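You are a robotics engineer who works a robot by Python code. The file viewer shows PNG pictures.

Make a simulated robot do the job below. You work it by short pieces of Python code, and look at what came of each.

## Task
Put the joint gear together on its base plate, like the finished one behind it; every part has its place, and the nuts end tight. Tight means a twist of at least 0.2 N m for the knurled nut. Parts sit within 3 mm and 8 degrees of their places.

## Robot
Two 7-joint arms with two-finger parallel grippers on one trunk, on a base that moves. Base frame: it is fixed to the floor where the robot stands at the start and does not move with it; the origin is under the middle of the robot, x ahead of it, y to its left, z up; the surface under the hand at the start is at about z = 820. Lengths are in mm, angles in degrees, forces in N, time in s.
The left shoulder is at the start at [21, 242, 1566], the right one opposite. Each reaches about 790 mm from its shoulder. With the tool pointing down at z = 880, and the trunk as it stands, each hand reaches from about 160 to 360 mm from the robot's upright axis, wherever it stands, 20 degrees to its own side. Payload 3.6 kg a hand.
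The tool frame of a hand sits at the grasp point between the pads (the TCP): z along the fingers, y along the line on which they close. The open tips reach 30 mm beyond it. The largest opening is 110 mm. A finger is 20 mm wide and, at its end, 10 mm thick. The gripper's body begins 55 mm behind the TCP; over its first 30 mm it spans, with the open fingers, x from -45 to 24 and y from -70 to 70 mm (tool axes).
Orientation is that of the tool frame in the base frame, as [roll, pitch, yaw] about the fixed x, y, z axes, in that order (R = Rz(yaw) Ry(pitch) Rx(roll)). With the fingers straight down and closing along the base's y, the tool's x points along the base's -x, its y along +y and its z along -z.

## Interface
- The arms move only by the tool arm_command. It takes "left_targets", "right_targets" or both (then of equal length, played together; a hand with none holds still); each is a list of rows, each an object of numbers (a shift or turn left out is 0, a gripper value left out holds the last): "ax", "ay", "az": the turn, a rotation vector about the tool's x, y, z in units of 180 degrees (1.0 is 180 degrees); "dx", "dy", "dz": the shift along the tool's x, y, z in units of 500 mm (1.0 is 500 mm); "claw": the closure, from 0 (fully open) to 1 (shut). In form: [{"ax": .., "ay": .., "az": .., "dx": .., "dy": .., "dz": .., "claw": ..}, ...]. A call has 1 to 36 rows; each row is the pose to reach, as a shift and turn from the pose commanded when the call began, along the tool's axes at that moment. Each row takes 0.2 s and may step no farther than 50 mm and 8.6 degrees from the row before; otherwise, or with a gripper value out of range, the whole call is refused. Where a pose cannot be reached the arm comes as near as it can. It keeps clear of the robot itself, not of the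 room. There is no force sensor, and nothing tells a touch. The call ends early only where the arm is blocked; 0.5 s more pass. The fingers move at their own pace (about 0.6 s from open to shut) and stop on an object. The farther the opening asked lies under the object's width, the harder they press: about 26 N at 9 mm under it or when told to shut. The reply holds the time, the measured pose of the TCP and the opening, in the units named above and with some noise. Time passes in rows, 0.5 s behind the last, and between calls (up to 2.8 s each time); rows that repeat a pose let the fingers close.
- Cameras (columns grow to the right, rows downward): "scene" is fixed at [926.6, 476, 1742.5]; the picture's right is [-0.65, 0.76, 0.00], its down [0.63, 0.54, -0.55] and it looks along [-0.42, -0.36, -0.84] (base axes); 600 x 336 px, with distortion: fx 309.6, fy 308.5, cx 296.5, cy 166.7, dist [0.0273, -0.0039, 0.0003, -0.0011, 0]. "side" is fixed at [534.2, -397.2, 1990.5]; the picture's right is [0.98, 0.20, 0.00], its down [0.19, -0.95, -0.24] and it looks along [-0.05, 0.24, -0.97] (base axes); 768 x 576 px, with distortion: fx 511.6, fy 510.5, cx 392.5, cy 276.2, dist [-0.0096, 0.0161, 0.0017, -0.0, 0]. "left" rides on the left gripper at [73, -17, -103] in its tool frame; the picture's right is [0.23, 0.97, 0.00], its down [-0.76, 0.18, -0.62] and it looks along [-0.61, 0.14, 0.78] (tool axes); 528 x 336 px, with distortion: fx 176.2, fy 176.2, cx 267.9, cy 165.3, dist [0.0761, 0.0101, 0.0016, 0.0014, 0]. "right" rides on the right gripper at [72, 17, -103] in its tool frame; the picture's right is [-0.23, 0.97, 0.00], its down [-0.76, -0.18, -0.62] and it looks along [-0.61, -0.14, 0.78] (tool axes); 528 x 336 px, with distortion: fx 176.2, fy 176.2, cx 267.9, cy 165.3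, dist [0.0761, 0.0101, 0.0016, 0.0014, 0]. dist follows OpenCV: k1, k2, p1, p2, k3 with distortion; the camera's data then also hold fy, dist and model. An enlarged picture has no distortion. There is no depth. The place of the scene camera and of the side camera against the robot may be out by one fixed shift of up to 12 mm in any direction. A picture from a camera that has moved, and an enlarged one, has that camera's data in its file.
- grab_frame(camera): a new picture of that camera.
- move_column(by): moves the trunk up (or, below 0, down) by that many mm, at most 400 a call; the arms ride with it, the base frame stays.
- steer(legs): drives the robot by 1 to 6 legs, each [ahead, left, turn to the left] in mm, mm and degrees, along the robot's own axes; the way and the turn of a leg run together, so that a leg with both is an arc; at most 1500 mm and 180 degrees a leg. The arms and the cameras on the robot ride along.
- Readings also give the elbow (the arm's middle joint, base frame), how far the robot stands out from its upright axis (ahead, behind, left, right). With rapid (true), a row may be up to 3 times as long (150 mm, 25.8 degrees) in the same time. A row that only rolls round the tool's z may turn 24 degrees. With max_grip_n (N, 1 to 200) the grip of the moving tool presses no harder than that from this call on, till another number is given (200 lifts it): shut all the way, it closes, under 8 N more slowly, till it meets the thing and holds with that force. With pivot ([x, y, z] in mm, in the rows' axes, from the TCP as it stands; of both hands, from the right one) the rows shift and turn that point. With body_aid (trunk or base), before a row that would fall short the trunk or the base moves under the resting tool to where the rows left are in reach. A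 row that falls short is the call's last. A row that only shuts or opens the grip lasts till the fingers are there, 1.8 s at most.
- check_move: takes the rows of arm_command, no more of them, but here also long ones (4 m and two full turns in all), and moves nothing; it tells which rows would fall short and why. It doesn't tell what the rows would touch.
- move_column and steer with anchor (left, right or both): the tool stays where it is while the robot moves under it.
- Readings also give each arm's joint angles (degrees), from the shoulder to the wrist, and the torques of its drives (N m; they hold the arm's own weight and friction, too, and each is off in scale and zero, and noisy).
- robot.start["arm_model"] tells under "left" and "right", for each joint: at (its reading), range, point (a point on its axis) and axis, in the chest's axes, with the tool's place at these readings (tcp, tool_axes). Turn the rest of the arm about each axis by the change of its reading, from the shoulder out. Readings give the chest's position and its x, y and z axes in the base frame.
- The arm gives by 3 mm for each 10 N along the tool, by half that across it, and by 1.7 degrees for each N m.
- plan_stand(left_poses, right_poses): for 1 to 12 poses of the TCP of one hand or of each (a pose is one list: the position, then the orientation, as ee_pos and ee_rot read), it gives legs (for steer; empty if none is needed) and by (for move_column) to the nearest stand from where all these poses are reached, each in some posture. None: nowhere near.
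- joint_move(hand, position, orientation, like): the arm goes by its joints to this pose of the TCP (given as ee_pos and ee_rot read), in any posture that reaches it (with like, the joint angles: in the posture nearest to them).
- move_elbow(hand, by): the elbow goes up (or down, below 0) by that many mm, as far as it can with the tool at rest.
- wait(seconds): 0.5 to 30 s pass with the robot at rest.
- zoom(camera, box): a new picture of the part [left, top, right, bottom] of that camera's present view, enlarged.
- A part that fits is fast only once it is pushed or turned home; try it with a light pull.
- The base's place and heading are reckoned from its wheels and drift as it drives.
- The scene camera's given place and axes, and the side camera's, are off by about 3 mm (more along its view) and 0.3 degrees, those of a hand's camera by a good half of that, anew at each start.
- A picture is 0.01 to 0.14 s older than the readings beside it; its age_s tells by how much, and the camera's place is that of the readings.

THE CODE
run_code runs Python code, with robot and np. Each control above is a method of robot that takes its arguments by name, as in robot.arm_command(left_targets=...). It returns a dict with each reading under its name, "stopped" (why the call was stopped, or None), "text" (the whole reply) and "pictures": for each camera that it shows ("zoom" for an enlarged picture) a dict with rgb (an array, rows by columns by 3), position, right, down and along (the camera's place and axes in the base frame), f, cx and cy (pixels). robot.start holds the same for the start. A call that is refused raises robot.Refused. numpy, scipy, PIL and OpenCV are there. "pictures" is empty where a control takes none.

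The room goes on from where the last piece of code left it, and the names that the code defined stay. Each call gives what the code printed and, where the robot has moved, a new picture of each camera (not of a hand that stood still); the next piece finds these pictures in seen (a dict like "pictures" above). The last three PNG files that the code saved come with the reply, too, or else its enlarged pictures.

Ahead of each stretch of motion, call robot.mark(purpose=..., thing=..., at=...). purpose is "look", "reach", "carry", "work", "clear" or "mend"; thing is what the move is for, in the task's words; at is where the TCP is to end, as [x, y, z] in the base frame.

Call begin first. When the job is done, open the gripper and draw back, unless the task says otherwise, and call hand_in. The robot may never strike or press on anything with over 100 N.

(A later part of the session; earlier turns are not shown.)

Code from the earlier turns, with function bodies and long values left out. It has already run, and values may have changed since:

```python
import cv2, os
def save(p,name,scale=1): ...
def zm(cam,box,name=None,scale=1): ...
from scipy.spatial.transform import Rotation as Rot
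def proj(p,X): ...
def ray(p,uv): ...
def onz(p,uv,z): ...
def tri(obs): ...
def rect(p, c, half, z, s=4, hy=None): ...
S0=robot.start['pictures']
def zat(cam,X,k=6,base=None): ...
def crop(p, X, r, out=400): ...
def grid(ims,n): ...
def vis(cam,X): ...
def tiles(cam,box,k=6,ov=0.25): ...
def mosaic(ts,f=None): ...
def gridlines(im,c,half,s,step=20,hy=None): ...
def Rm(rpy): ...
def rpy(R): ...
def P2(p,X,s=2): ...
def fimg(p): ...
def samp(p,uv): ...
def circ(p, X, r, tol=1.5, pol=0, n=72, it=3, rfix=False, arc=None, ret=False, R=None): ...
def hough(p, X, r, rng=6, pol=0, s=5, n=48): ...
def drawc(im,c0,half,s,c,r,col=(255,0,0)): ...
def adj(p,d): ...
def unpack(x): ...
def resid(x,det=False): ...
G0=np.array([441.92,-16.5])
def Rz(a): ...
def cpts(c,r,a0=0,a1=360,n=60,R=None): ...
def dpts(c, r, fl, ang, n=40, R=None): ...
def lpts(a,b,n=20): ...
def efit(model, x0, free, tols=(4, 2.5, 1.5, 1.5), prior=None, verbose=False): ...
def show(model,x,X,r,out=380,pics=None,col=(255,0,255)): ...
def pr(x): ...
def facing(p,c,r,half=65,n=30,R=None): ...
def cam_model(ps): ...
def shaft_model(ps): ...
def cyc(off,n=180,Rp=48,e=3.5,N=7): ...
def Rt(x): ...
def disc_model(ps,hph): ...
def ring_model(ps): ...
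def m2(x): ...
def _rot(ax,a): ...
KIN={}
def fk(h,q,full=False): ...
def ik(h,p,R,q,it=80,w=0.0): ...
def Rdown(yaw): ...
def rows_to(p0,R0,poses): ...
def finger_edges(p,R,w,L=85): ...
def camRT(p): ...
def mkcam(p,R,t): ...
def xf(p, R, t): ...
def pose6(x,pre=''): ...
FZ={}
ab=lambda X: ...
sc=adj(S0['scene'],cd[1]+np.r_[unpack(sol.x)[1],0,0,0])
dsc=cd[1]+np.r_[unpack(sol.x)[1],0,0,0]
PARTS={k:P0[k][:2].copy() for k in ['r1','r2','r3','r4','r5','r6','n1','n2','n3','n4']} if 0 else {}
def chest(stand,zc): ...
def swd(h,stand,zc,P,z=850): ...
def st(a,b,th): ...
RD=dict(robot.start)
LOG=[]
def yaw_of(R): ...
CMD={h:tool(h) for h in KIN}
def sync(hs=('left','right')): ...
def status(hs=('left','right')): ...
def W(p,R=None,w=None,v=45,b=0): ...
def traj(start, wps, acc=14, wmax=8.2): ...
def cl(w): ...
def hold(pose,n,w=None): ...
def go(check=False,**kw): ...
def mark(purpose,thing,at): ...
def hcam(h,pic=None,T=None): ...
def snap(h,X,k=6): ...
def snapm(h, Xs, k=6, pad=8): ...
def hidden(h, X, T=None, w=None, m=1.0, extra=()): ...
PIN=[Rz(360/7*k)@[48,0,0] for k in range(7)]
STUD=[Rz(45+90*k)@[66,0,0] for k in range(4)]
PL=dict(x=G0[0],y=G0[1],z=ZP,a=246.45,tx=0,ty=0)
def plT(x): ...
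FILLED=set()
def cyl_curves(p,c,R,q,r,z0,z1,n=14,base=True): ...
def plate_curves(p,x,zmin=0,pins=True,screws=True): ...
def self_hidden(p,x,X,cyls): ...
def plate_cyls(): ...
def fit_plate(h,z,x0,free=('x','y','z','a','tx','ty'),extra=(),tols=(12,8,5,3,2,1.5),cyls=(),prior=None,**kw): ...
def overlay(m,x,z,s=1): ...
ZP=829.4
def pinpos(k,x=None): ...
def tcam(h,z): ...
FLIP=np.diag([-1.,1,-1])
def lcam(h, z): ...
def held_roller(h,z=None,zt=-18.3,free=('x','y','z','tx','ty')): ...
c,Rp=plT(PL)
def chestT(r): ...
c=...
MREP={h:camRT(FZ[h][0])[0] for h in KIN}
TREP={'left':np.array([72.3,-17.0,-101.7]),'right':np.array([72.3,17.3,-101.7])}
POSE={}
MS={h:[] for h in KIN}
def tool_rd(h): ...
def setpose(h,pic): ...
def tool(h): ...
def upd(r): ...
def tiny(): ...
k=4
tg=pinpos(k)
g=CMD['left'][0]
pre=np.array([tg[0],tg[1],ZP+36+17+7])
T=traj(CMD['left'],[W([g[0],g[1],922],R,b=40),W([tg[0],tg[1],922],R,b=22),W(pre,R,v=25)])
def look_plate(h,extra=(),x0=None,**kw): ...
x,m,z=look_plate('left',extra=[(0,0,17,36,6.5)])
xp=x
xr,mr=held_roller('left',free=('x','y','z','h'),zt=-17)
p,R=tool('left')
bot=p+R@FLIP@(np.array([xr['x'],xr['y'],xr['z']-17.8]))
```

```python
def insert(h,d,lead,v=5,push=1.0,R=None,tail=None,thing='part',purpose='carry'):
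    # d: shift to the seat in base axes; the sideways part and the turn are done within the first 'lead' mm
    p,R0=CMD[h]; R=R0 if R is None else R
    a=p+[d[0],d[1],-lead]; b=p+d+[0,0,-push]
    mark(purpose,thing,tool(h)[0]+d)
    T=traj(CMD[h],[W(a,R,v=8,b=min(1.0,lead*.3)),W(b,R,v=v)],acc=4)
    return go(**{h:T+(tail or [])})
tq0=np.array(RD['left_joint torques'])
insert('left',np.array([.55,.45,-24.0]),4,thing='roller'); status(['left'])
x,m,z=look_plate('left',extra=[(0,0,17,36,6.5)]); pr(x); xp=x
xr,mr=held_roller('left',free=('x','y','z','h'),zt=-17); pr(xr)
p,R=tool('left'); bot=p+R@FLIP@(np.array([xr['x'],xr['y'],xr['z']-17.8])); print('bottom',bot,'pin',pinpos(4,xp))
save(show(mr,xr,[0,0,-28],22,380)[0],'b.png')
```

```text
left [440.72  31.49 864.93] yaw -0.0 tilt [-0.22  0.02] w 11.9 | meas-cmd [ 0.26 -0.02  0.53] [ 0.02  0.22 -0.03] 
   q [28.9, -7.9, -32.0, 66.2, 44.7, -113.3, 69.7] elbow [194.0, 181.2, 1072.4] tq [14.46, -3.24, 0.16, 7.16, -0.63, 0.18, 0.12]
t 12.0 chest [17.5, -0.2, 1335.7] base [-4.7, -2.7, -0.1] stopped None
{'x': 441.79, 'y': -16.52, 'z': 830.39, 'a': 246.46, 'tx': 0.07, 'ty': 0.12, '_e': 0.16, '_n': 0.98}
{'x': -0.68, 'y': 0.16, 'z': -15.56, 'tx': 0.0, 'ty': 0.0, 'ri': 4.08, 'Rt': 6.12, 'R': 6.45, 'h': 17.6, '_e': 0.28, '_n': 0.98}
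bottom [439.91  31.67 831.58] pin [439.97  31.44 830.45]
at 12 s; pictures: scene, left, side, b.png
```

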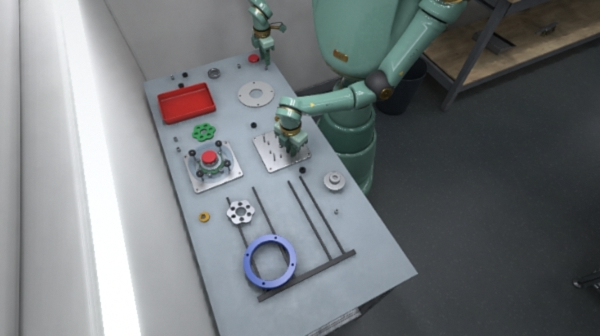

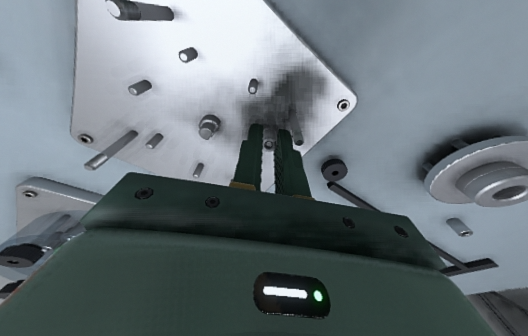

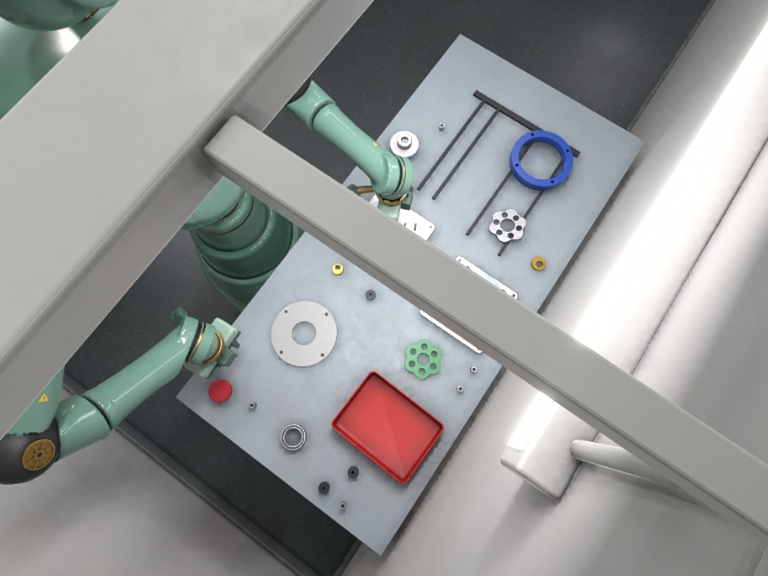

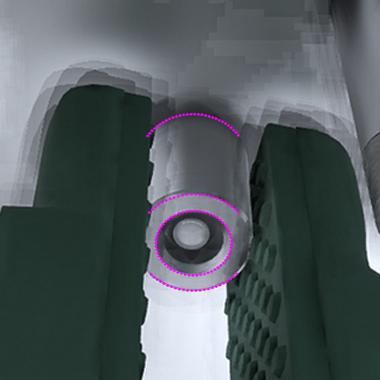

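```python
def rel(h,xp):
    # TCP in the plate's frame
    p,R=tool(h); c,Rp=plT(xp); return Rp.T@(p-c)
r0=rel('left',xp)
p,R=CMD['left']; mark('work','roller',tool('left')[0])
go(left=traj(CMD['left'],[W(p-[0,0,3.5],R,v=2)],acc=4)); status(['left'])
x,m,z=look_plate('left',extra=[(0,0,17,36,6.5)]); pr(x); xp=x
xr,mr=held_roller('left',free=('x','y','z','h'),zt=-17); pr(xr)
print(r0,rel('left',xp),PIN[4])
save(show(mr,xr,[0,0,-28],22,380)[0],'b.png')
```

```text
left [440.51  31.54 864.37] yaw -0.0 tilt [ 0.06 -0.02] w 11.9 | meas-cmd [0.05 0.03 3.47] [-0.02 -0.06 -0.02] 
   q [28.9, -7.9, -32.1, 66.2, 44.5, -112.9, 69.6] elbow [195.8, 184.1, 1068.4] tq [10.83, -3.03, -0.45, 5.42, -0.29, 0.16, 0.26]
t 12.6 chest [15.9, 0.2, 1336.1] base [-4.7, -2.7, -0.1] stopped None
{'x': 441.8, 'y': -16.53, 'z': 830.2, 'a': 246.46, 'tx': 0.12, 'ty': 0.02, '_e': 0.14, '_n': 0.97}
{'x': -0.66, 'y': 0.17, 'z': -15.59, 'tx': 0.0, 'ty': 0.0, 'ri': 4.08, 'Rt': 6.12, 'R': 6.45, 'h': 17.8, '_e': 0.25, '_n': 0.96}
[-43.6  -20.24  34.48] [-43.62 -20.42  34.07] [-43.25 -20.83   0.  ]
at 13 s; pictures: scene, side, b.png
```

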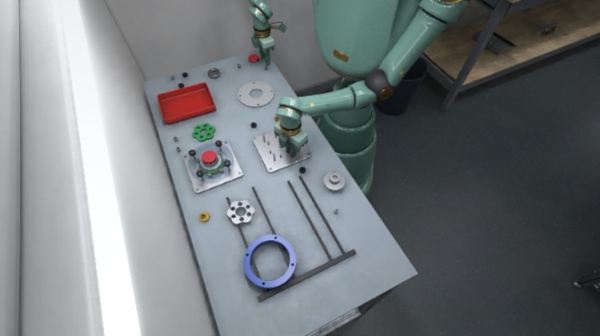

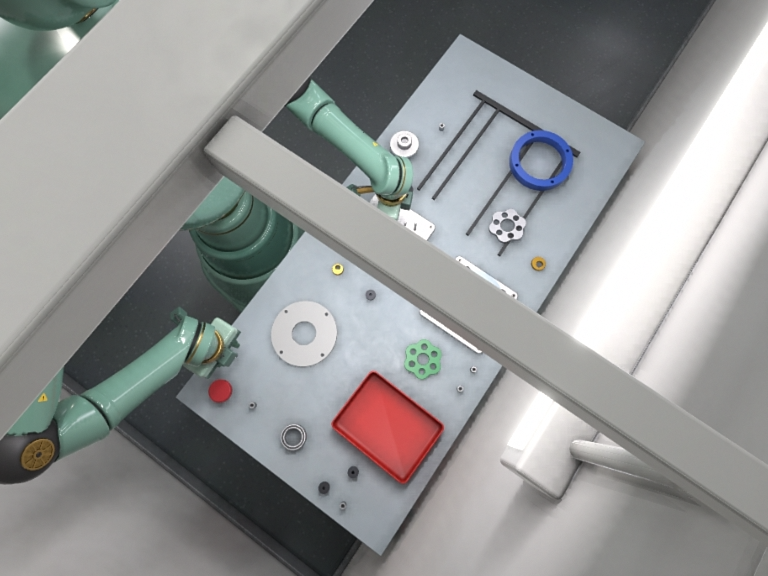

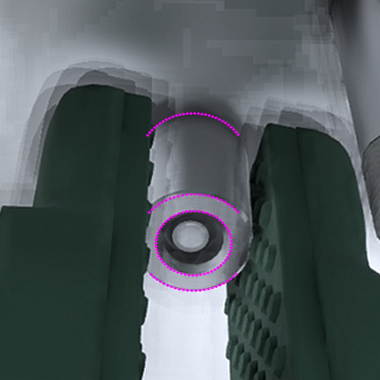

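```python
FILLED.add(4)
PL.update(x=441.5,y=-16.6,z=830.2,a=246.47); ZP=830.2; ZT=818.2
def leave(h,wrel,wps,unload=0.0,n=2):
    # open where the hand stands (taking the press off), then go along wps
    p,R=CMD[h]; p1=p+[0,0,unload]
    return hold((p1,R),n,w=wrel)+traj((p1,R),wps)
p,R=CMD['left']; tg=np.r_[PARTS['r2'],ZT+36+32]
mark('clear','roller',[p[0],p[1],925])
T=leave('left',24,[W([p[0],p[1],925],R,b=18),W([tg[0],tg[1],925],Rdown(5),w=32,b=30),W(tg,v=30)],unload=3.5)
mark('reach','roller',[*PARTS['r2'],ZT+36])
go(left=T); status(['left'])
def see_roller(h,xy,zt=None):
    zt=zt or ZT+17.8
    z=snap(h,[*xy,zt-6]); c=hough(z,[*xy,zt],5.1,6) if 0 else hough(z,[*xy,zt],4.1,7)
    def m(x): return [(z,cpts([x['x'],x['y'],x['z']],4.08)),(z,facing(z,np.array([x['x'],x['y'],x['z']-17.6]),6.45,70)),(z,cpts([x['x'],x['y'],x['z']],6.12))]
    x=efit(m,dict(x=c[0],y=c[1],z=zt),['x','y'],(4,2,1.5)); x2=efit(m,x,['x','y','z'],(2,1.5))
    print('roller',np.round([x['x'],x['y'],x['_e'],x['_n']],2),'map',np.round(xy,1),'free z',np.round([x2['x'],x2['y'],x2['z']],2))
    save(show(m,x,[x['x'],x['y'],zt-6],16,200)[0],'a.png'); return np.array([x['x'],x['y']])
xy=see_roller('left',PARTS['r2'])
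```

```text
left [519.02 294.1  887.29] yaw 4.9 tilt [0.07 0.01] w 31.7 | meas-cmd [0.74 2.21 1.09] [ 0.01 -0.07 -0.13] 
   q [36.4, 13.5, -13.5, 60.4, 55.0, -111.7, 46.0] elbow [232.6, 309.7, 1096.7] tq [15.23, 3.11, 0.84, 6.91, -0.15, 0.26, 0.26]
t 15.8 chest [17.7, -1.2, 1335.2] base [-4.7, -2.7, -0.1] stopped None
roller [518.22 291.48   0.17   1.  ] map [518.3 291.9] free z [517.86 291.37 836.8 ]
at 16 s; pictures: scene, left, side, a.png
```

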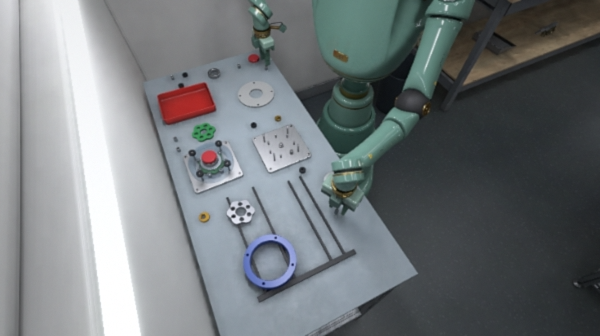

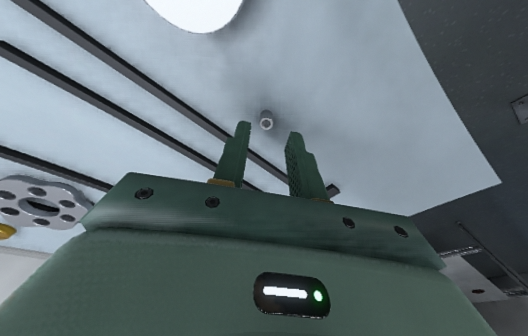

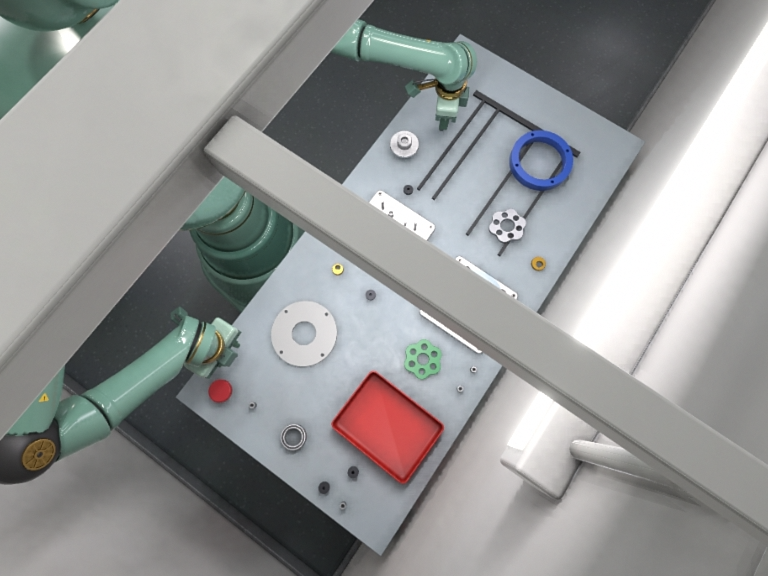

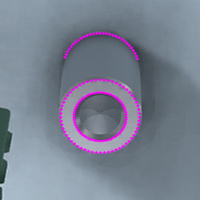

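```python
def off(h): return tool(h)[0]-CMD[h][0]
def grasp(h,P,thing,R=None,v=16,n=3,**kw):
    # P: where the TCP is to be, in the frame of the last picture
    R=CMD[h][1] if R is None else R; g=np.asarray(P,float)-off(h); p=CMD[h][0]
    mark('reach',thing,P)
    mid=np.array([g[0],g[1],g[2]+.55*(p[2]-g[2])])
    T=traj(CMD[h],[W(mid,R,v=v,b=6),W(g,R,v=v*.75)],acc=7)+hold((g,R),n,w=0)
    go(**{h:T},**kw); print('grip',RD[h+'_gripper_width'],'at',tool(h)[0])
def carry(h,P,R,thing,zc=925,via=(),final=None,b=25,check=False):
    p=CMD[h][0]; R0=CMD[h][1]; P=np.asarray(P,float)
    wps=[W([p[0],p[1],zc],R0,b=min(40,max(zc-p[2]-25,5)))]+list(via)+[W([P[0],P[1],zc],R,b=min(b,max(zc-P[2]-2,1))),W(P,R,v=25)]
    T=traj(CMD[h],wps)
    if check: return go(check=True,**{h:T})
    mark('carry',thing,P if final is None else final); return go(**{h:T})
HZ={}
def pick_roller(h,xy,k,yaw,**kw):
    grasp(h,[*xy,ZT+35],'roller'); assert 10.5<RD[h+'_gripper_width']<13.5
    HZ[h]=ZT+17.8-tool(h)[0][2]
    tg=pinpos(k); carry(h,[tg[0],tg[1],ZP+35+17+7],Rdown(yaw),'roller',final=[tg[0],tg[1],ZP+35],**kw)
    return aim_roller(h,k)
def aim_roller(h,k):
    global XP
    XP,m,z=look_plate(h,extra=[(0,0,16,36,6.5)]); pr(XP)
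    xr,mr=held_roller(h,free=('x','y','z','h'),zt=HZ[h]); pr(xr)
    zt=.5*(xr['z']-.5)+.5*HZ[h]
    x2,mr=held_roller(h,z=mr(xr)[0][0],free=('x','y','h'),zt=zt); 
    p,R=tool(h); bot=p+R@FLIP@np.array([x2['x'],x2['y'],zt-17.8]); d=pinpos(k,XP)-bot
    print('expected z',round(HZ[h],2),'used',np.round([x2['x'],x2['y'],zt,x2['h']],2),'shift',d)
    save(grid([cv2.resize(overlay(m,XP,z),(380,380),interpolation=cv2.INTER_AREA),show(mr,x2,[0,0,-28],22,380)[0]],2),'a.png')
    return d
d=pick_roller('left',xy,5,10); status(['left'])
```

```text
grip 11.6 at [516.97 290.73 850.67]
{'x': 441.14, 'y': -15.15, 'z': 830.23, 'a': 246.43, 'tx': 0.17, 'ty': 0.06, '_e': 0.11, '_n': 0.89}
{'x': 0.11, 'y': 0.25, 'z': -15.56, 'tx': 0.0, 'ty': 0.0, 'ri': 4.08, 'Rt': 6.12, 'R': 6.45, 'h': 17.79, '_e': 0.11, '_n': 0.99}
expected z -14.67 used [ -0.01   0.23 -15.36  17.75] shift [  0.74  -1.03 -25.03]
left [401.8   14.07 888.55] yaw 9.9 tilt [0.05 0.17] w 11.6 | meas-cmd [-1.06  2.19 -0.65] [ 0.17 -0.05 -0.1 ] 
   q [23.6, -7.7, -35.6, 78.9, 49.7, -124.7, 90.6] elbow [169.5, 182.2, 1054.1] tq [11.73, -4.27, -0.62, 7.37, -0.12, 0.21, 0.15]
t 21.2 chest [17.7, -1.3, 1335.0] base [-4.7, -2.7, -0.1] stopped None
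at 21 s; pictures: scene, left, side, a.png
```

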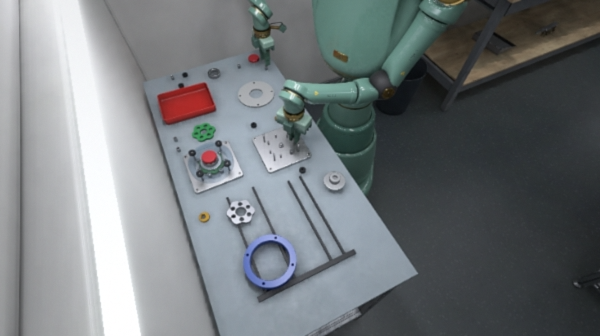

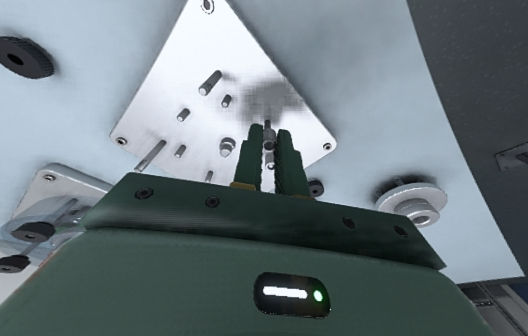

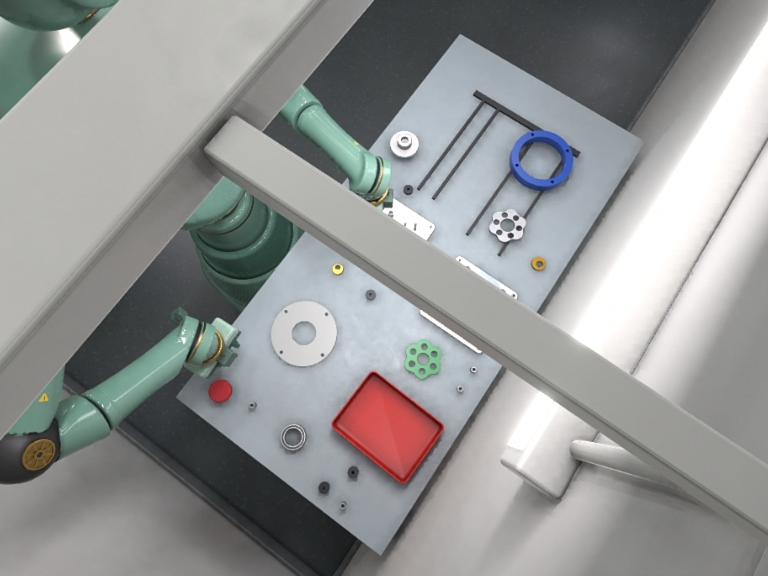

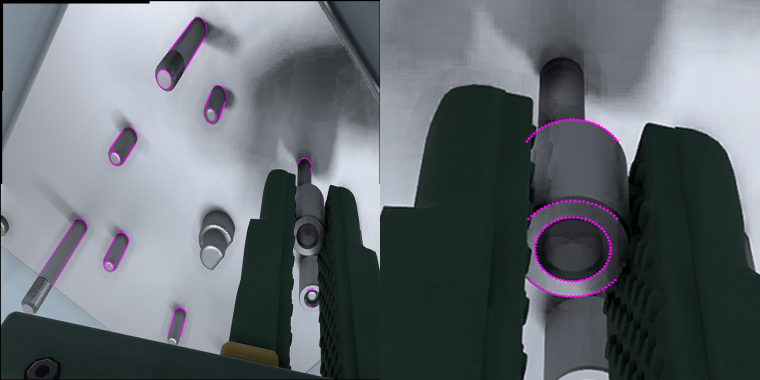

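```python
def check_roller(h,k):
    XP,m,z=look_plate(h,extra=[(0,0,16,36,6.5)])
    xr,mr=held_roller(h,free=('x','y','z','h'),zt=-16)
    p,R=tool(h); c,Rp=plT(XP); top=Rp.T@(p+R@FLIP@np.array([xr['x'],xr['y'],xr['z']])-c)-PIN[k]
    print('roller top against pin base',top,'TCP',rel(h,XP)-PIN[k],'fit',round(XP['_e'],2),round(xr['_e'],2))
    save(show(mr,xr,[0,0,-26],18,260)[0],'a.png'); return top
insert('left',d,4,push=3.5,thing='roller'); status(['left']); top=check_roller('left',5)
```

```text
left [402.99  11.19 863.83] yaw 9.9 tilt [0.32 0.09] w 11.6 | meas-cmd [-0.61  0.35  3.16] [ 0.09 -0.32 -0.14] 
   q [24.5, -6.7, -37.8, 73.8, 47.0, -116.5, 87.2] elbow [171.8, 185.5, 1057.1] tq [10.47, -3.76, -0.26, 4.74, -0.13, 0.04, 0.17]
t 22.9 chest [16.5, -0.9, 1334.5] base [-4.7, -2.7, -0.1] stopped None
roller top against pin base [-0.3   0.09 17.88] TCP [-0.14  0.17 33.17] fit 0.12 0.16
at 23 s; pictures: scene, left, side, a.png
```

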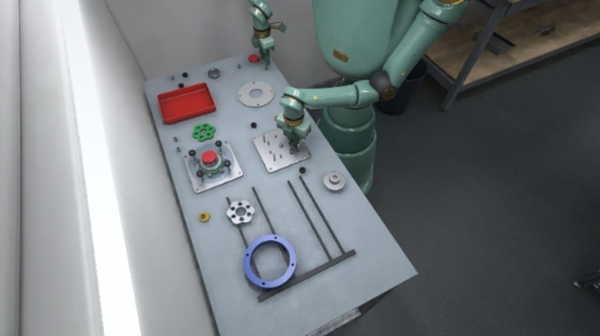

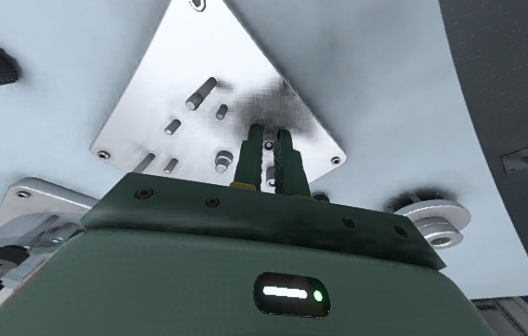

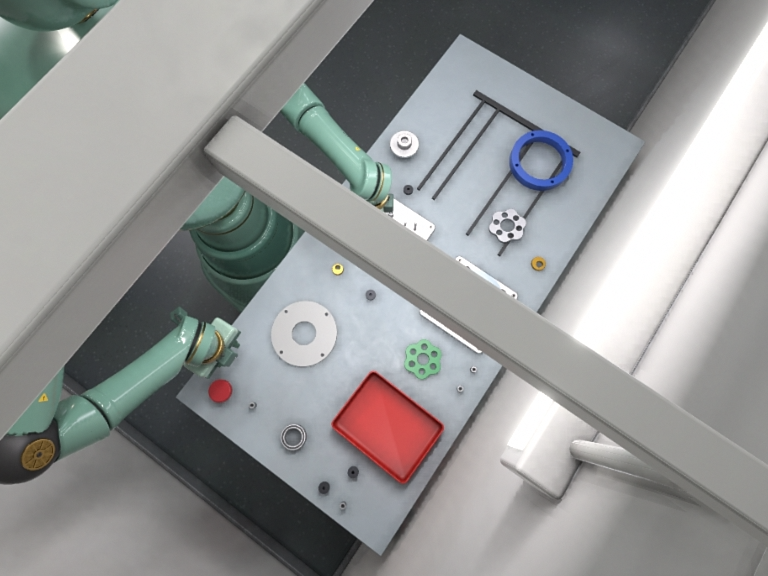

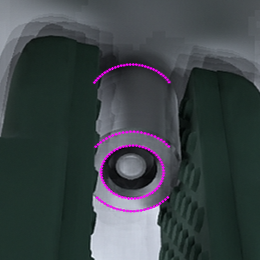

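```python
FILLED.add(5)
p,R=CMD['left']; park=np.array([400,370,1060.])
mark('clear','roller',park)
T=leave('left',24,[W([p[0],p[1],945],R,b=30),W(park,Rdown(30),w=48)],unload=3.5)
go(left=T); status()
xy=see_roller('right',PARTS['r7'])
```

```text
left [ 397.3   370.32 1061.67] yaw 30.0 tilt [0.13 0.06] w 47.7 | meas-cmd [-2.7   0.32  1.67] [ 0.06 -0.13  0.05] 
   q [29.5, 55.8, -23.6, 110.4, 113.8, -135.1, 112.0] elbow [143.0, 493.2, 1181.5] tq [11.36, 7.97, 4.24, 3.77, -0.05, 0.21, 0.16]
right [ 156.94 -365.11  890.2 ] yaw -20.1 tilt [-0.02 -0.03] w 35.5 | meas-cmd [-0.76 -1.11 -1.7 ] [ 0.25 -0.08  0.03] 
   q [22.4, 84.4, -83.8, 130.0, 50.2, -60.0, 102.6] elbow [59.2, -549.7, 1281.5] tq [2.54, 6.9, 4.01, 4.14, 0.2, -0.02, 0.14]
t 27.2 chest [16.9, -0.7, 1335.0] base [-4.7, -2.7, -0.1] stopped None
roller [ 157.66 -365.48    0.19    0.98] map [ 158.5 -364.8] free z [ 157.8  -365.57  835.64]
at 27 s; pictures: scene, left, side, a.png
```

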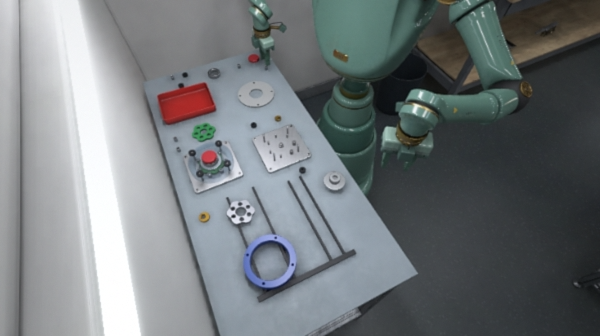

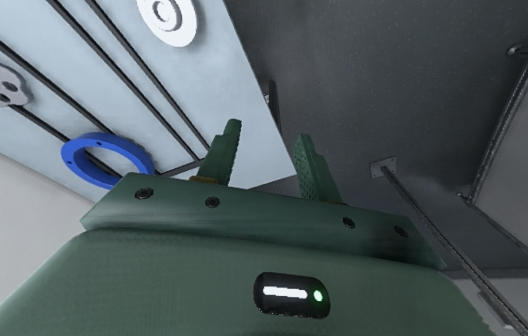

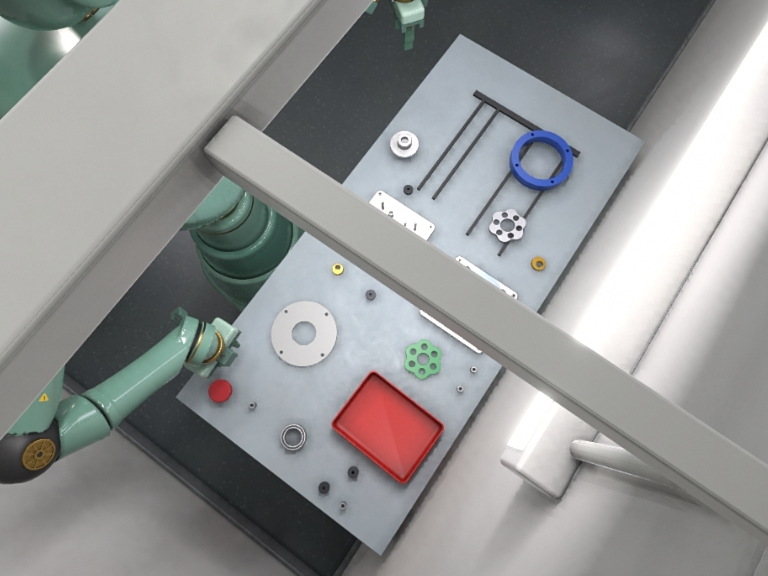

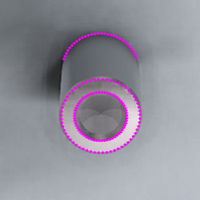

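```python
d=pick_roller('right',xy,6,22); status(['right'])
```

```text
grip 11.6 at [ 159.51 -366.27  854.11]
{'x': 440.2, 'y': -17.98, 'z': 830.47, 'a': 246.3, 'tx': 0.18, 'ty': 0.07, '_e': 0.21, '_n': 0.87}
{'x': 0.24, 'y': -0.23, 'z': -17.31, 'tx': 0.0, 'ty': 0.0, 'ri': 4.08, 'Rt': 6.12, 'R': 6.45, 'h': 17.75, '_e': 0.13, '_n': 0.99}
expected z -18.11 used [  0.61  -0.31 -17.96  17.92] shift [ -1.01   1.66 -22.2 ]
right [394.01 -31.92 888.45] yaw 22.2 tilt [0.19 0.03] w 11.6 | meas-cmd [-1.14 -2.86 -0.75] [ 0.03 -0.19  0.23] 
   q [49.1, 13.5, -78.8, 83.4, 79.5, -101.8, 77.0] elbow [262.6, -284.4, 1122.9] tq [12.39, -3.37, 6.93, 4.87, 0.22, -0.08, 0.21]
t 33.1 chest [17.6, 0.4, 1335.3] base [-4.7, -2.7, -0.1] stopped None
at 33 s; pictures: scene, right, side, a.png
```

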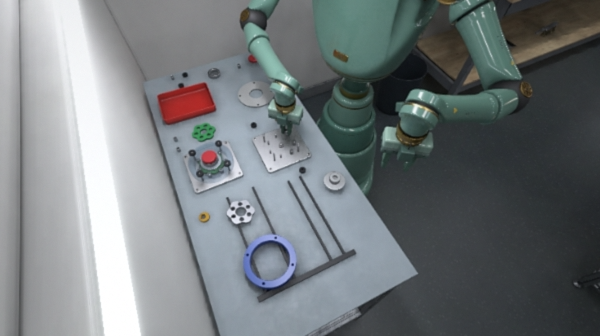

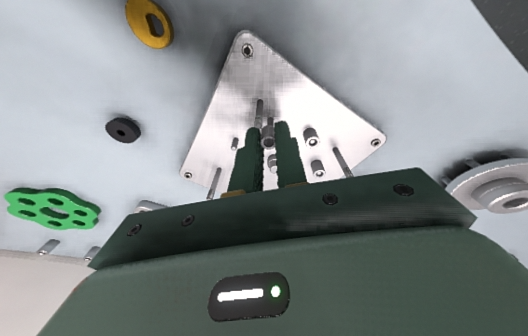

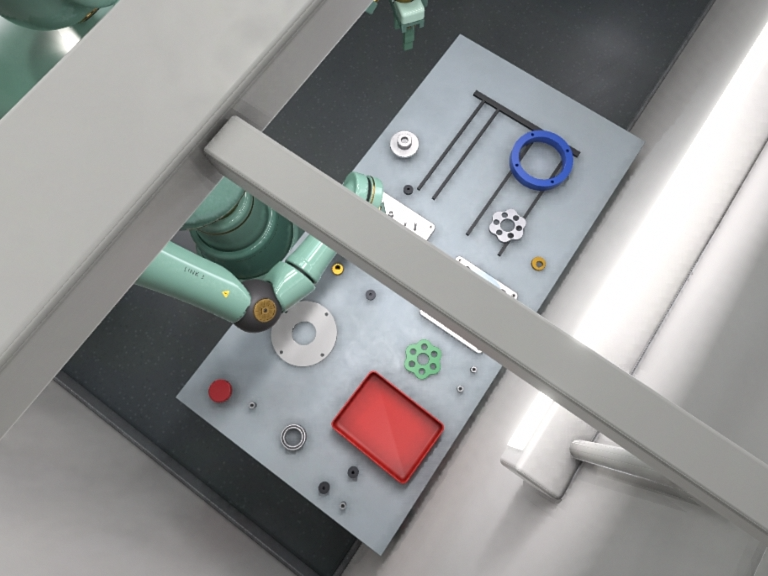

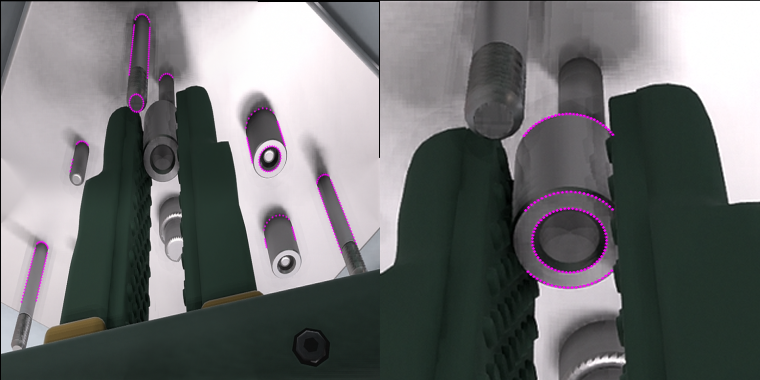

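```python
def aim_roller(h,k):
    global XP
    XP,m,z=look_plate(h,extra=[(0,0,16,36,6.5)])
    xr,mr=held_roller(h,free=('x','y','z','h'),zt=HZ[h])
    p,R=tool(h); bot=p+R@FLIP@np.array([xr['x']+.08,xr['y'],xr['z']-.15-17.8]); d=pinpos(k,XP)-bot
    pr(XP); print('expected z',round(HZ[h],2),'held',np.round([xr[q] for q in('x','y','z','h','_e')],2),'shift',d)
    save(grid([cv2.resize(overlay(m,XP,z),(300,300),interpolation=cv2.INTER_AREA),show(mr,xr,[0,0,-28],22,300)[0]],2),'a.png')
    return d
d=d+[.24,.04,-.45]
insert('right',d,4,push=3.5,thing='roller'); status(['right']); top=check_roller('right',6)
```

```text
right [394.11 -29.58 865.4 ] yaw 22.1 tilt [ 0.35 -0.23] w 11.6 | meas-cmd [-0.27 -2.22  2.36] [-0.23 -0.35  0.15] 
   q [47.4, 11.7, -79.3, 78.7, 76.0, -98.0, 73.7] elbow [259.4, -277.4, 1119.0] tq [9.68, -6.55, 5.0, 5.16, 0.92, 0.85, 0.2]
t 34.7 chest [17.2, -0.2, 1335.1] base [-4.7, -2.8, -0.1] stopped None
roller top against pin base [-0.42 -0.02 17.53] TCP [-0.56 -0.42 34.65] fit 0.21 0.19
at 35 s; pictures: scene, right, side, a.png
```

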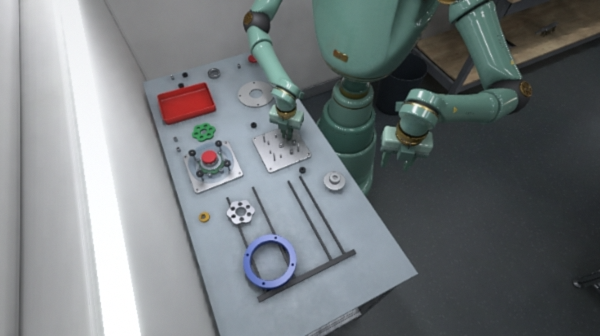

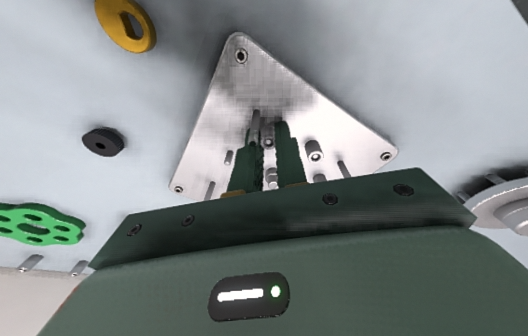

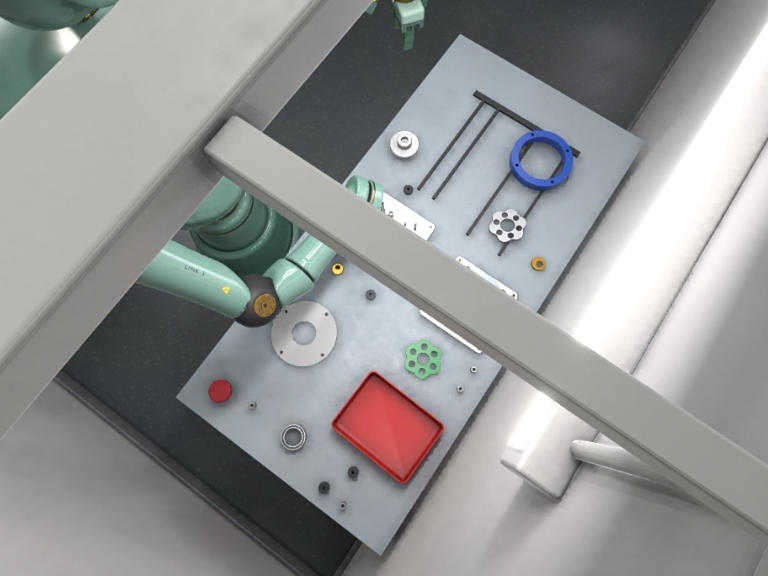

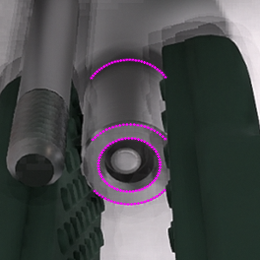

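```python
FILLED.add(6)
def clear(h,wrel,thing,z=915,unload=3.5,n=2):
    p,R=CMD[h]; mark('clear',thing,[p[0],p[1],z])
    return go(**{h:leave(h,wrel,[W([p[0],p[1],z],R,v=30)],unload=unload,n=n)})
def reach(h,P,R,w,thing,final=None,via=(),zc=None,check=False):
    p=CMD[h][0]; P=np.asarray(P,float); zc=zc or max(p[2],P[2]+20)
    wps=list(via)+[W([P[0],P[1],zc],R,b=min(60,2*(zc-P[2]))),W(P,R,v=30)]; wps[0]['w']=w
    T=traj(CMD[h],wps)
    if check: return go(check=True,**{h:T})
    mark('reach',thing,P if final is None else final); return go(**{h:T})
clear('right',24,'roller')
reach('right',[*PARTS['r6'],ZT+35+32],Rdown(0),32,'roller',final=[*PARTS['r6'],ZT+35]); status(['right'])
xy=see_roller('right',PARTS['r6']); assert np.linalg.norm(xy-PARTS['r6'])<4
d=pick_roller('right',xy,0,10); status(['right'])
```

```text
right [ 231.55 -465.93  884.44] yaw 0.3 tilt [-0.03  0.08] w 31.7 | meas-cmd [ 1.3  -2.43 -0.76] [0.08 0.03 0.34] 
   q [24.0, 86.3, -73.9, 109.4, 75.4, -50.4, 47.6] elbow [59.8, -548.3, 1295.4] tq [3.73, 8.46, 5.7, 2.48, 0.13, -0.14, 0.18]
t 39.4 chest [16.6, -1.4, 1336.2] base [-4.7, -2.7, -0.1] stopped None
roller [ 230.84 -464.2     0.16    0.97] map [ 230.3 -463.5] free z [ 230.76 -464.19  836.16]
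grip 12.0 at [ 229.56 -463.29  853.07]
{'x': 440.65, 'y': -16.53, 'z': 830.34, 'a': 246.53, 'tx': 0.12, 'ty': 0.09, '_e': 0.22, '_n': 0.85}
expected z -17.07 held [ -0.    -0.22 -16.07  17.73   0.19] shift [ -0.06  -1.68 -26.1 ]
right [421.29 -58.8  890.4 ] yaw 10.2 tilt [0.32 0.21] w 12.0 | meas-cmd [-1.05  1.81  1.2 ] [ 0.21 -0.32  0.23] 
   q [50.0, 16.1, -76.4, 80.9, 80.3, -100.3, 82.9] elbow [268.5, -301.3, 1131.9] tq [13.42, -2.77, 6.81, 4.6, 0.19, -0.11, 0.18]
t 45.4 chest [16.7, -1.1, 1336.4] base [-4.7, -2.7, -0.1] stopped None
at 45 s; pictures: scene, right, side, a.png
```

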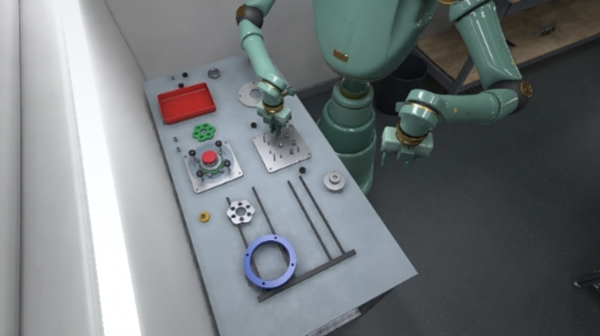

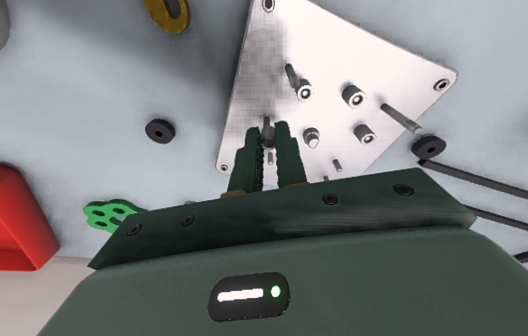

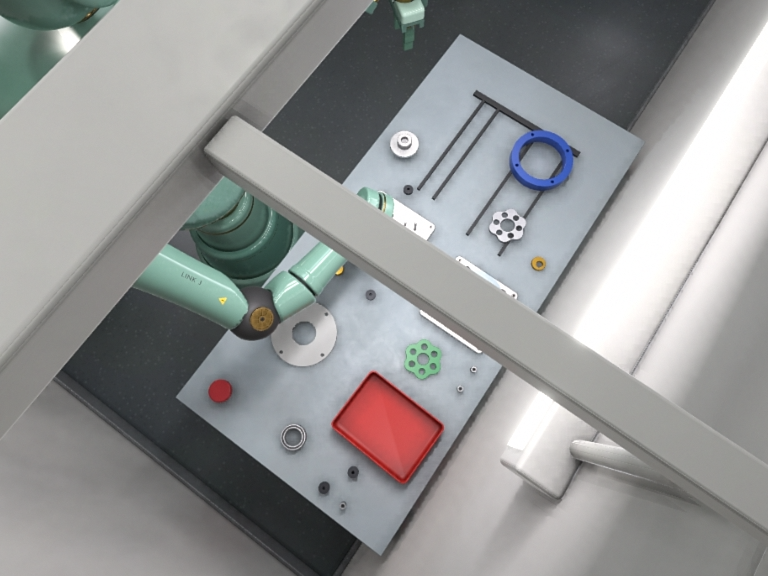

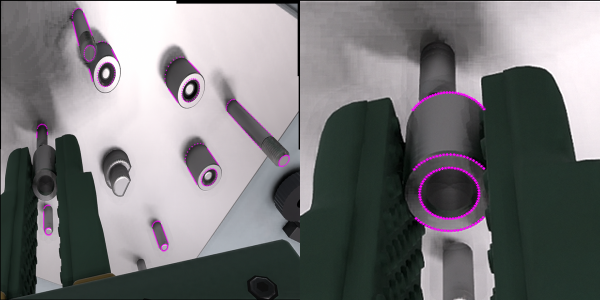

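```python
insert('right',d,4,push=3.5,thing='roller'); status(['right']); top=check_roller('right',0)
z=adj(robot.zoom(camera='scene',box=[260,0,460,200])['pictures']['zoom'],dsc)
im=cv2.resize(z['rgb'],None,fx=2,fy=2,interpolation=cv2.INTER_CUBIC)
th=np.linspace(0,2*np.pi,60)
for zz,rr,cx in [(820,100,0),(900,60,0),(960,100,0),(1030,130,5),(1150,150,10)]:
    X=np.stack([cx+rr*np.cos(th),rr*np.sin(th),np.full_like(th,zz)],-1)
    uv=P2(z,X); cv2.polylines(im,[uv.astype(np.int32)],False,(255,255,0),1)
    cv2.putText(im,f'z{zz} r{rr}',tuple(uv[20].astype(int)),0,.45,(255,80,80),1)
save(im[:,200:1000],'b.png')
```

```text
right [421.62 -62.32 863.95] yaw 10.2 tilt [0.28 0.23] w 12.0 | meas-cmd [-0.66 -0.03  4.35] [ 0.22 -0.28  0.2 ] 
   q [48.0, 14.6, -76.5, 75.8, 76.8, -95.6, 78.3] elbow [261.6, -290.7, 1121.2] tq [10.11, -1.84, 4.51, 1.78, -0.21, -0.11, 0.15]
t 47.2 chest [16.3, 0.6, 1336.8] base [-4.7, -2.7, -0.1] stopped None
roller top against pin base [ 0.36 -0.08 17.13] TCP [ 0.31 -0.32 33.29] fit 0.36 0.16
at 47 s; pictures: scene, right, side, a.png, b.png
```

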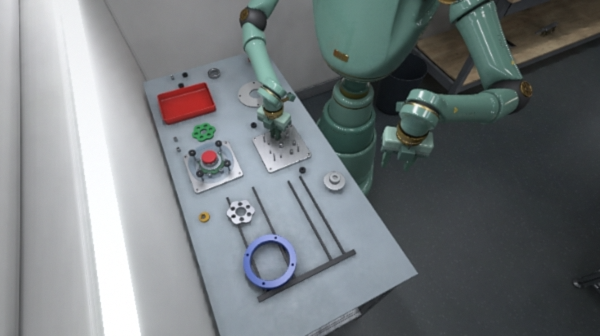

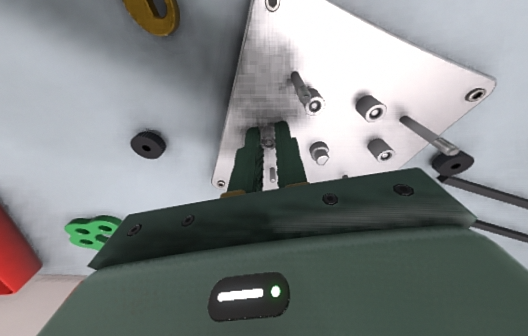

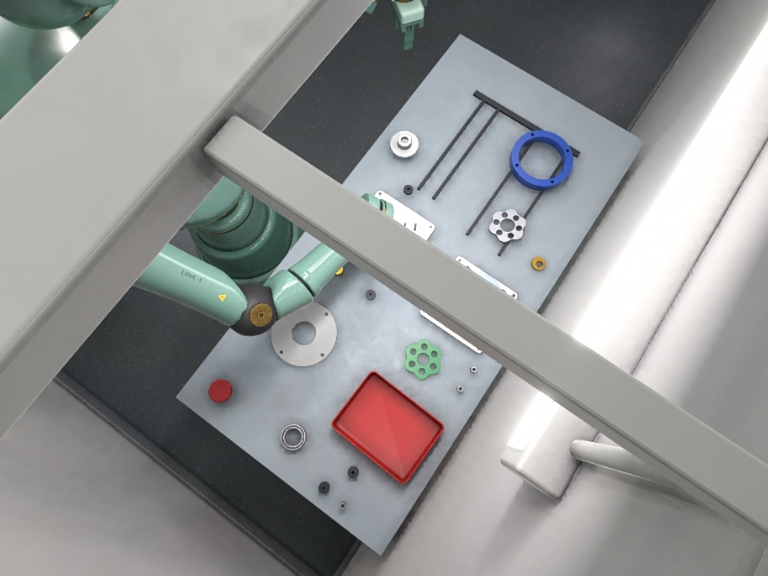

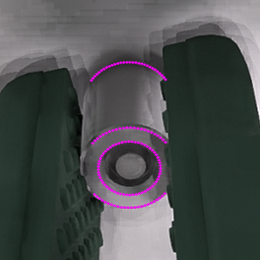

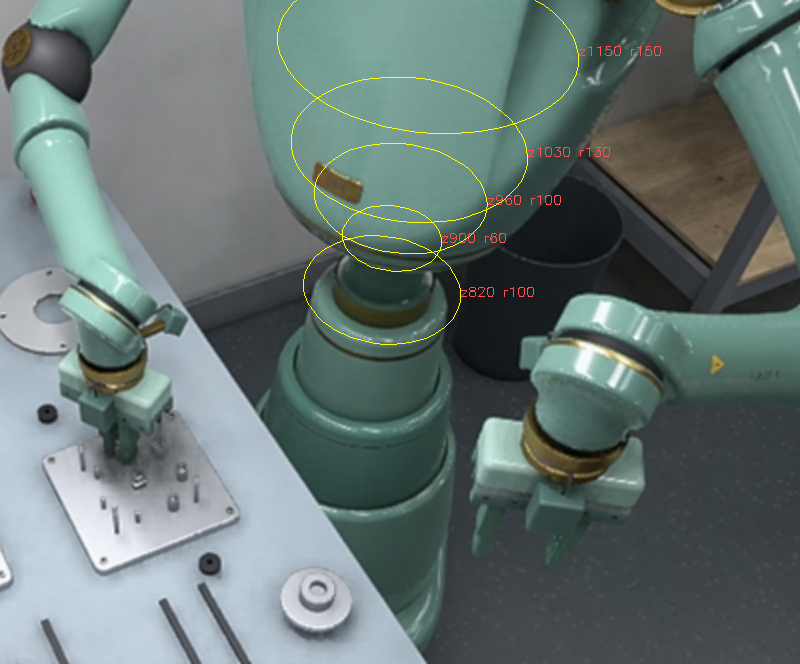

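```python
FILLED.add(0)
print('bin foot',onz(sc,(392,116),0),'rim',onz(sc,(425,65),330),onz(sc,(405,55),330))
print('shelf leg',onz(sc,(445,110),0),'shelf front rail',[onz(sc,uv,200) for uv in [(455,88),(600,33),(415,48)]])
print('pole',onz(S0['left'],(500,88),0),onz(S0['left'],(480,255),0))
z=robot.zoom(camera='scene',box=[380,0,600,124])['pictures']['zoom']; save(z,'a.png')
```

```text
bin foot [-755.61  -28.33    0.  ] rim [-992.57   -9.55  330.  ] [-999.32 -169.08  330.  ]
shelf leg [-1068.46   243.49     0.  ] shelf front rail [array([-1080.96,   226.41,   200.  ]), array([-2417.82,   821.59,   200.  ]), array([-1303.86,  -212.79,   200.  ])]
pole [ 387.05 1645.18    0.  ] [2044.1  3278.11    0.  ]
at 47 s; pictures: a.png
```

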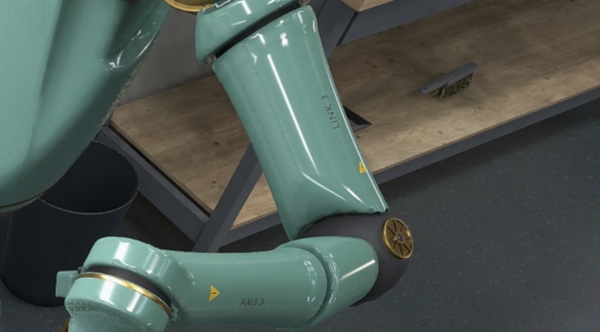

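```python
clear('right',24,'roller',z=935)
mark('reach','roller',[*PARTS['r5'],ZT+35])
r=upd(robot.steer(legs=[[60,0,14]])); print(r['text'][:200] if r['stopped'] else 'steer ok')
def sync(hs=('left','right')):
    for h in hs:
        p,R=tool(h); p2,R2=tool_rd(h); CMD[h]=((p+p2)/2,R)
sync(); status()
r=upd(robot.move_column(by=-100,anchor='right')); sync(); status()
XP,m,z=look_plate('right',tols=(30,20,12,8,5,3,2,1.5)); pr(XP); save(overlay(m,XP,z,.5),'a.png')
```

```text
steer ok
left [ 357.38  463.15 1060.43] yaw 43.8 tilt [ 0.08 -0.03] w 47.7 | meas-cmd [ 0.34  0.77 -0.39] [0. 0. 0.] 
   q [29.4, 55.8, -23.5, 110.3, 113.6, -135.0, 111.7] elbow [80.9, 521.5, 1182.0] tq [11.78, 7.86, 4.34, 3.43, -0.01, 0.17, 0.17]
right [483.15  44.69 935.13] yaw 24.0 tilt [0.32 0.12] w 24.1 | meas-cmd [-0.17 -0.46  0.42] [0. 0. 0.] 
   q [53.5, 18.5, -75.5, 88.0, 87.3, -107.5, 89.0] elbow [400.8, -235.3, 1148.6] tq [13.58, -2.84, 7.48, 4.43, 0.26, -0.04, 0.15]
t 50.4 chest [76.0, 11.3, 1336.7] base [58.4, 5.2, 13.7] stopped None
left [356.37 461.34 961.37] yaw 43.7 tilt [0.29 0.06] w 47.7 | meas-cmd [-1.07 -0.08 -0.11] [0. 0. 0.] 
   q [49.6, 71.1, -51.8, 114.9, 109.8, -108.8, 104.0] elbow [83.7, 558.1, 1158.7] tq [10.23, 7.07, 5.45, 2.19, -0.18, 0.25, 0.11]
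right [482.5   44.87 936.88] yaw 23.9 tilt [0.34 0.2 ] w 24.1 | meas-cmd [0.2  0.18 1.09] [0. 0. 0.] 
   q [67.3, 22.5, -75.9, 103.2, 105.7, -120.7, 106.6] elbow [453.2, -243.7, 1098.4] tq [13.65, -2.86, 8.11, 3.05, 0.1, 0.03, 0.14]
t 52.5 chest [95.3, 15.8, 1238.3] base [58.3, 5.1, 13.7] stopped None
{'x': 441.11, 'y': -20.01, 'z': 831.62, 'a': 246.06, 'tx': 0.03, 'ty': -0.12, '_e': 0.28, '_n': 0.75}
at 53 s; pictures: scene, right, left, side, a.png
```

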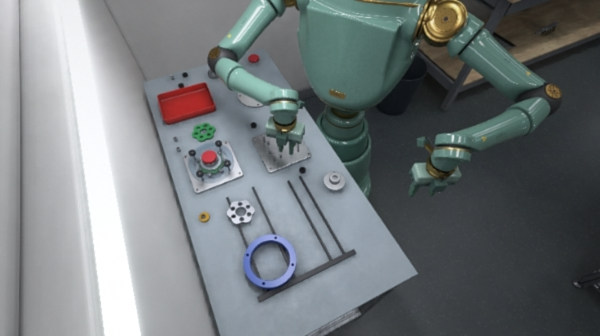

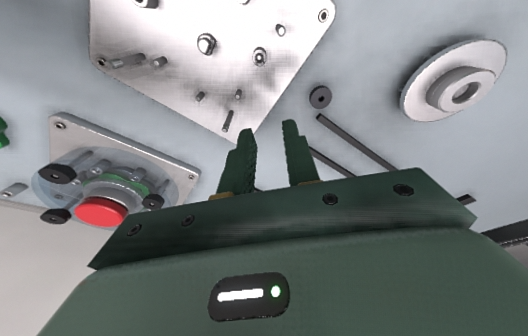

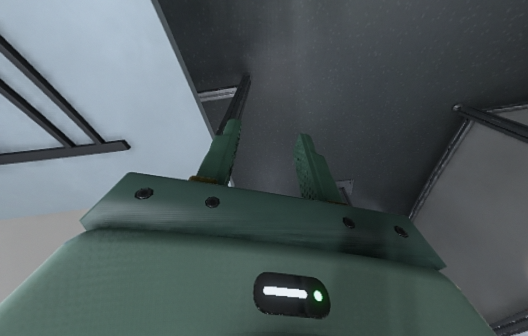

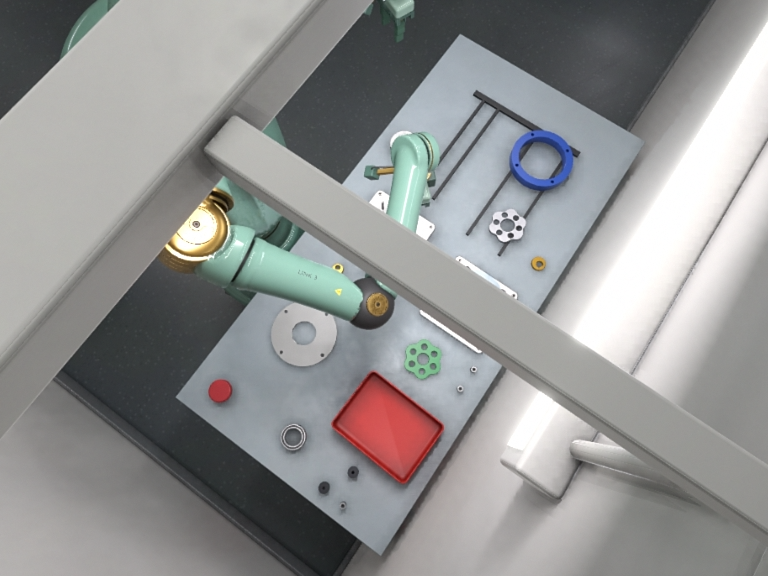

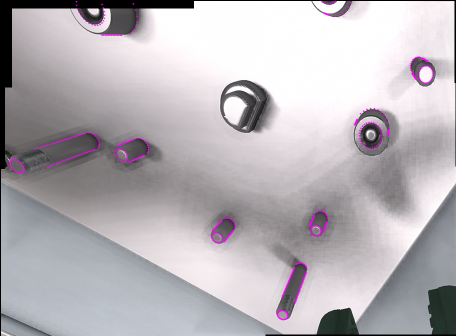

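```python
def setpl(x,zw=.5):
    global ZP,ZT
    PL.update(x=x['x'],y=x['y'],a=x['a'],z=(1-zw)*PL['z']+zw*x['z']); ZP=PL['z']; ZT=ZP-12
def now(xy): return np.array([PL['x'],PL['y']])+Rz(PL['a']-246.45)[:2,:2]@(np.asarray(xy)[:2]-G0)
setpl(XP)
q=now(PARTS['r5']); P=[*q,ZT+35+32]
r=reach('right',P,Rdown(-25),32,'roller',check=True)
assert 'every row' in r['text']
reach('right',P,Rdown(-25),32,'roller',final=[*q,ZT+35]); status(['right'])
xy=see_roller('right',q)
```

```text
19 rows: every row is in reach
right [ 466.15 -629.21  883.82] yaw -24.9 tilt [ 0.1  -0.03] w 32.0 | meas-cmd [ 0.76 -2.23 -2.09] [-0.03 -0.1   0.07] 
   q [42.3, 94.7, -78.5, 67.3, 130.4, -62.7, 20.6] elbow [250.5, -516.3, 1233.6] tq [2.99, 11.53, 6.25, -1.7, 0.1, -0.01, 0.2]
t 56.8 chest [96.7, 14.5, 1235.4] base [58.3, 5.1, 13.7] stopped None
roller [ 465.8  -626.53    0.26    0.93] map [ 465.4 -627. ] free z [ 465.38 -626.26  837.86]
at 57 s; pictures: scene, right, side, a.png
```

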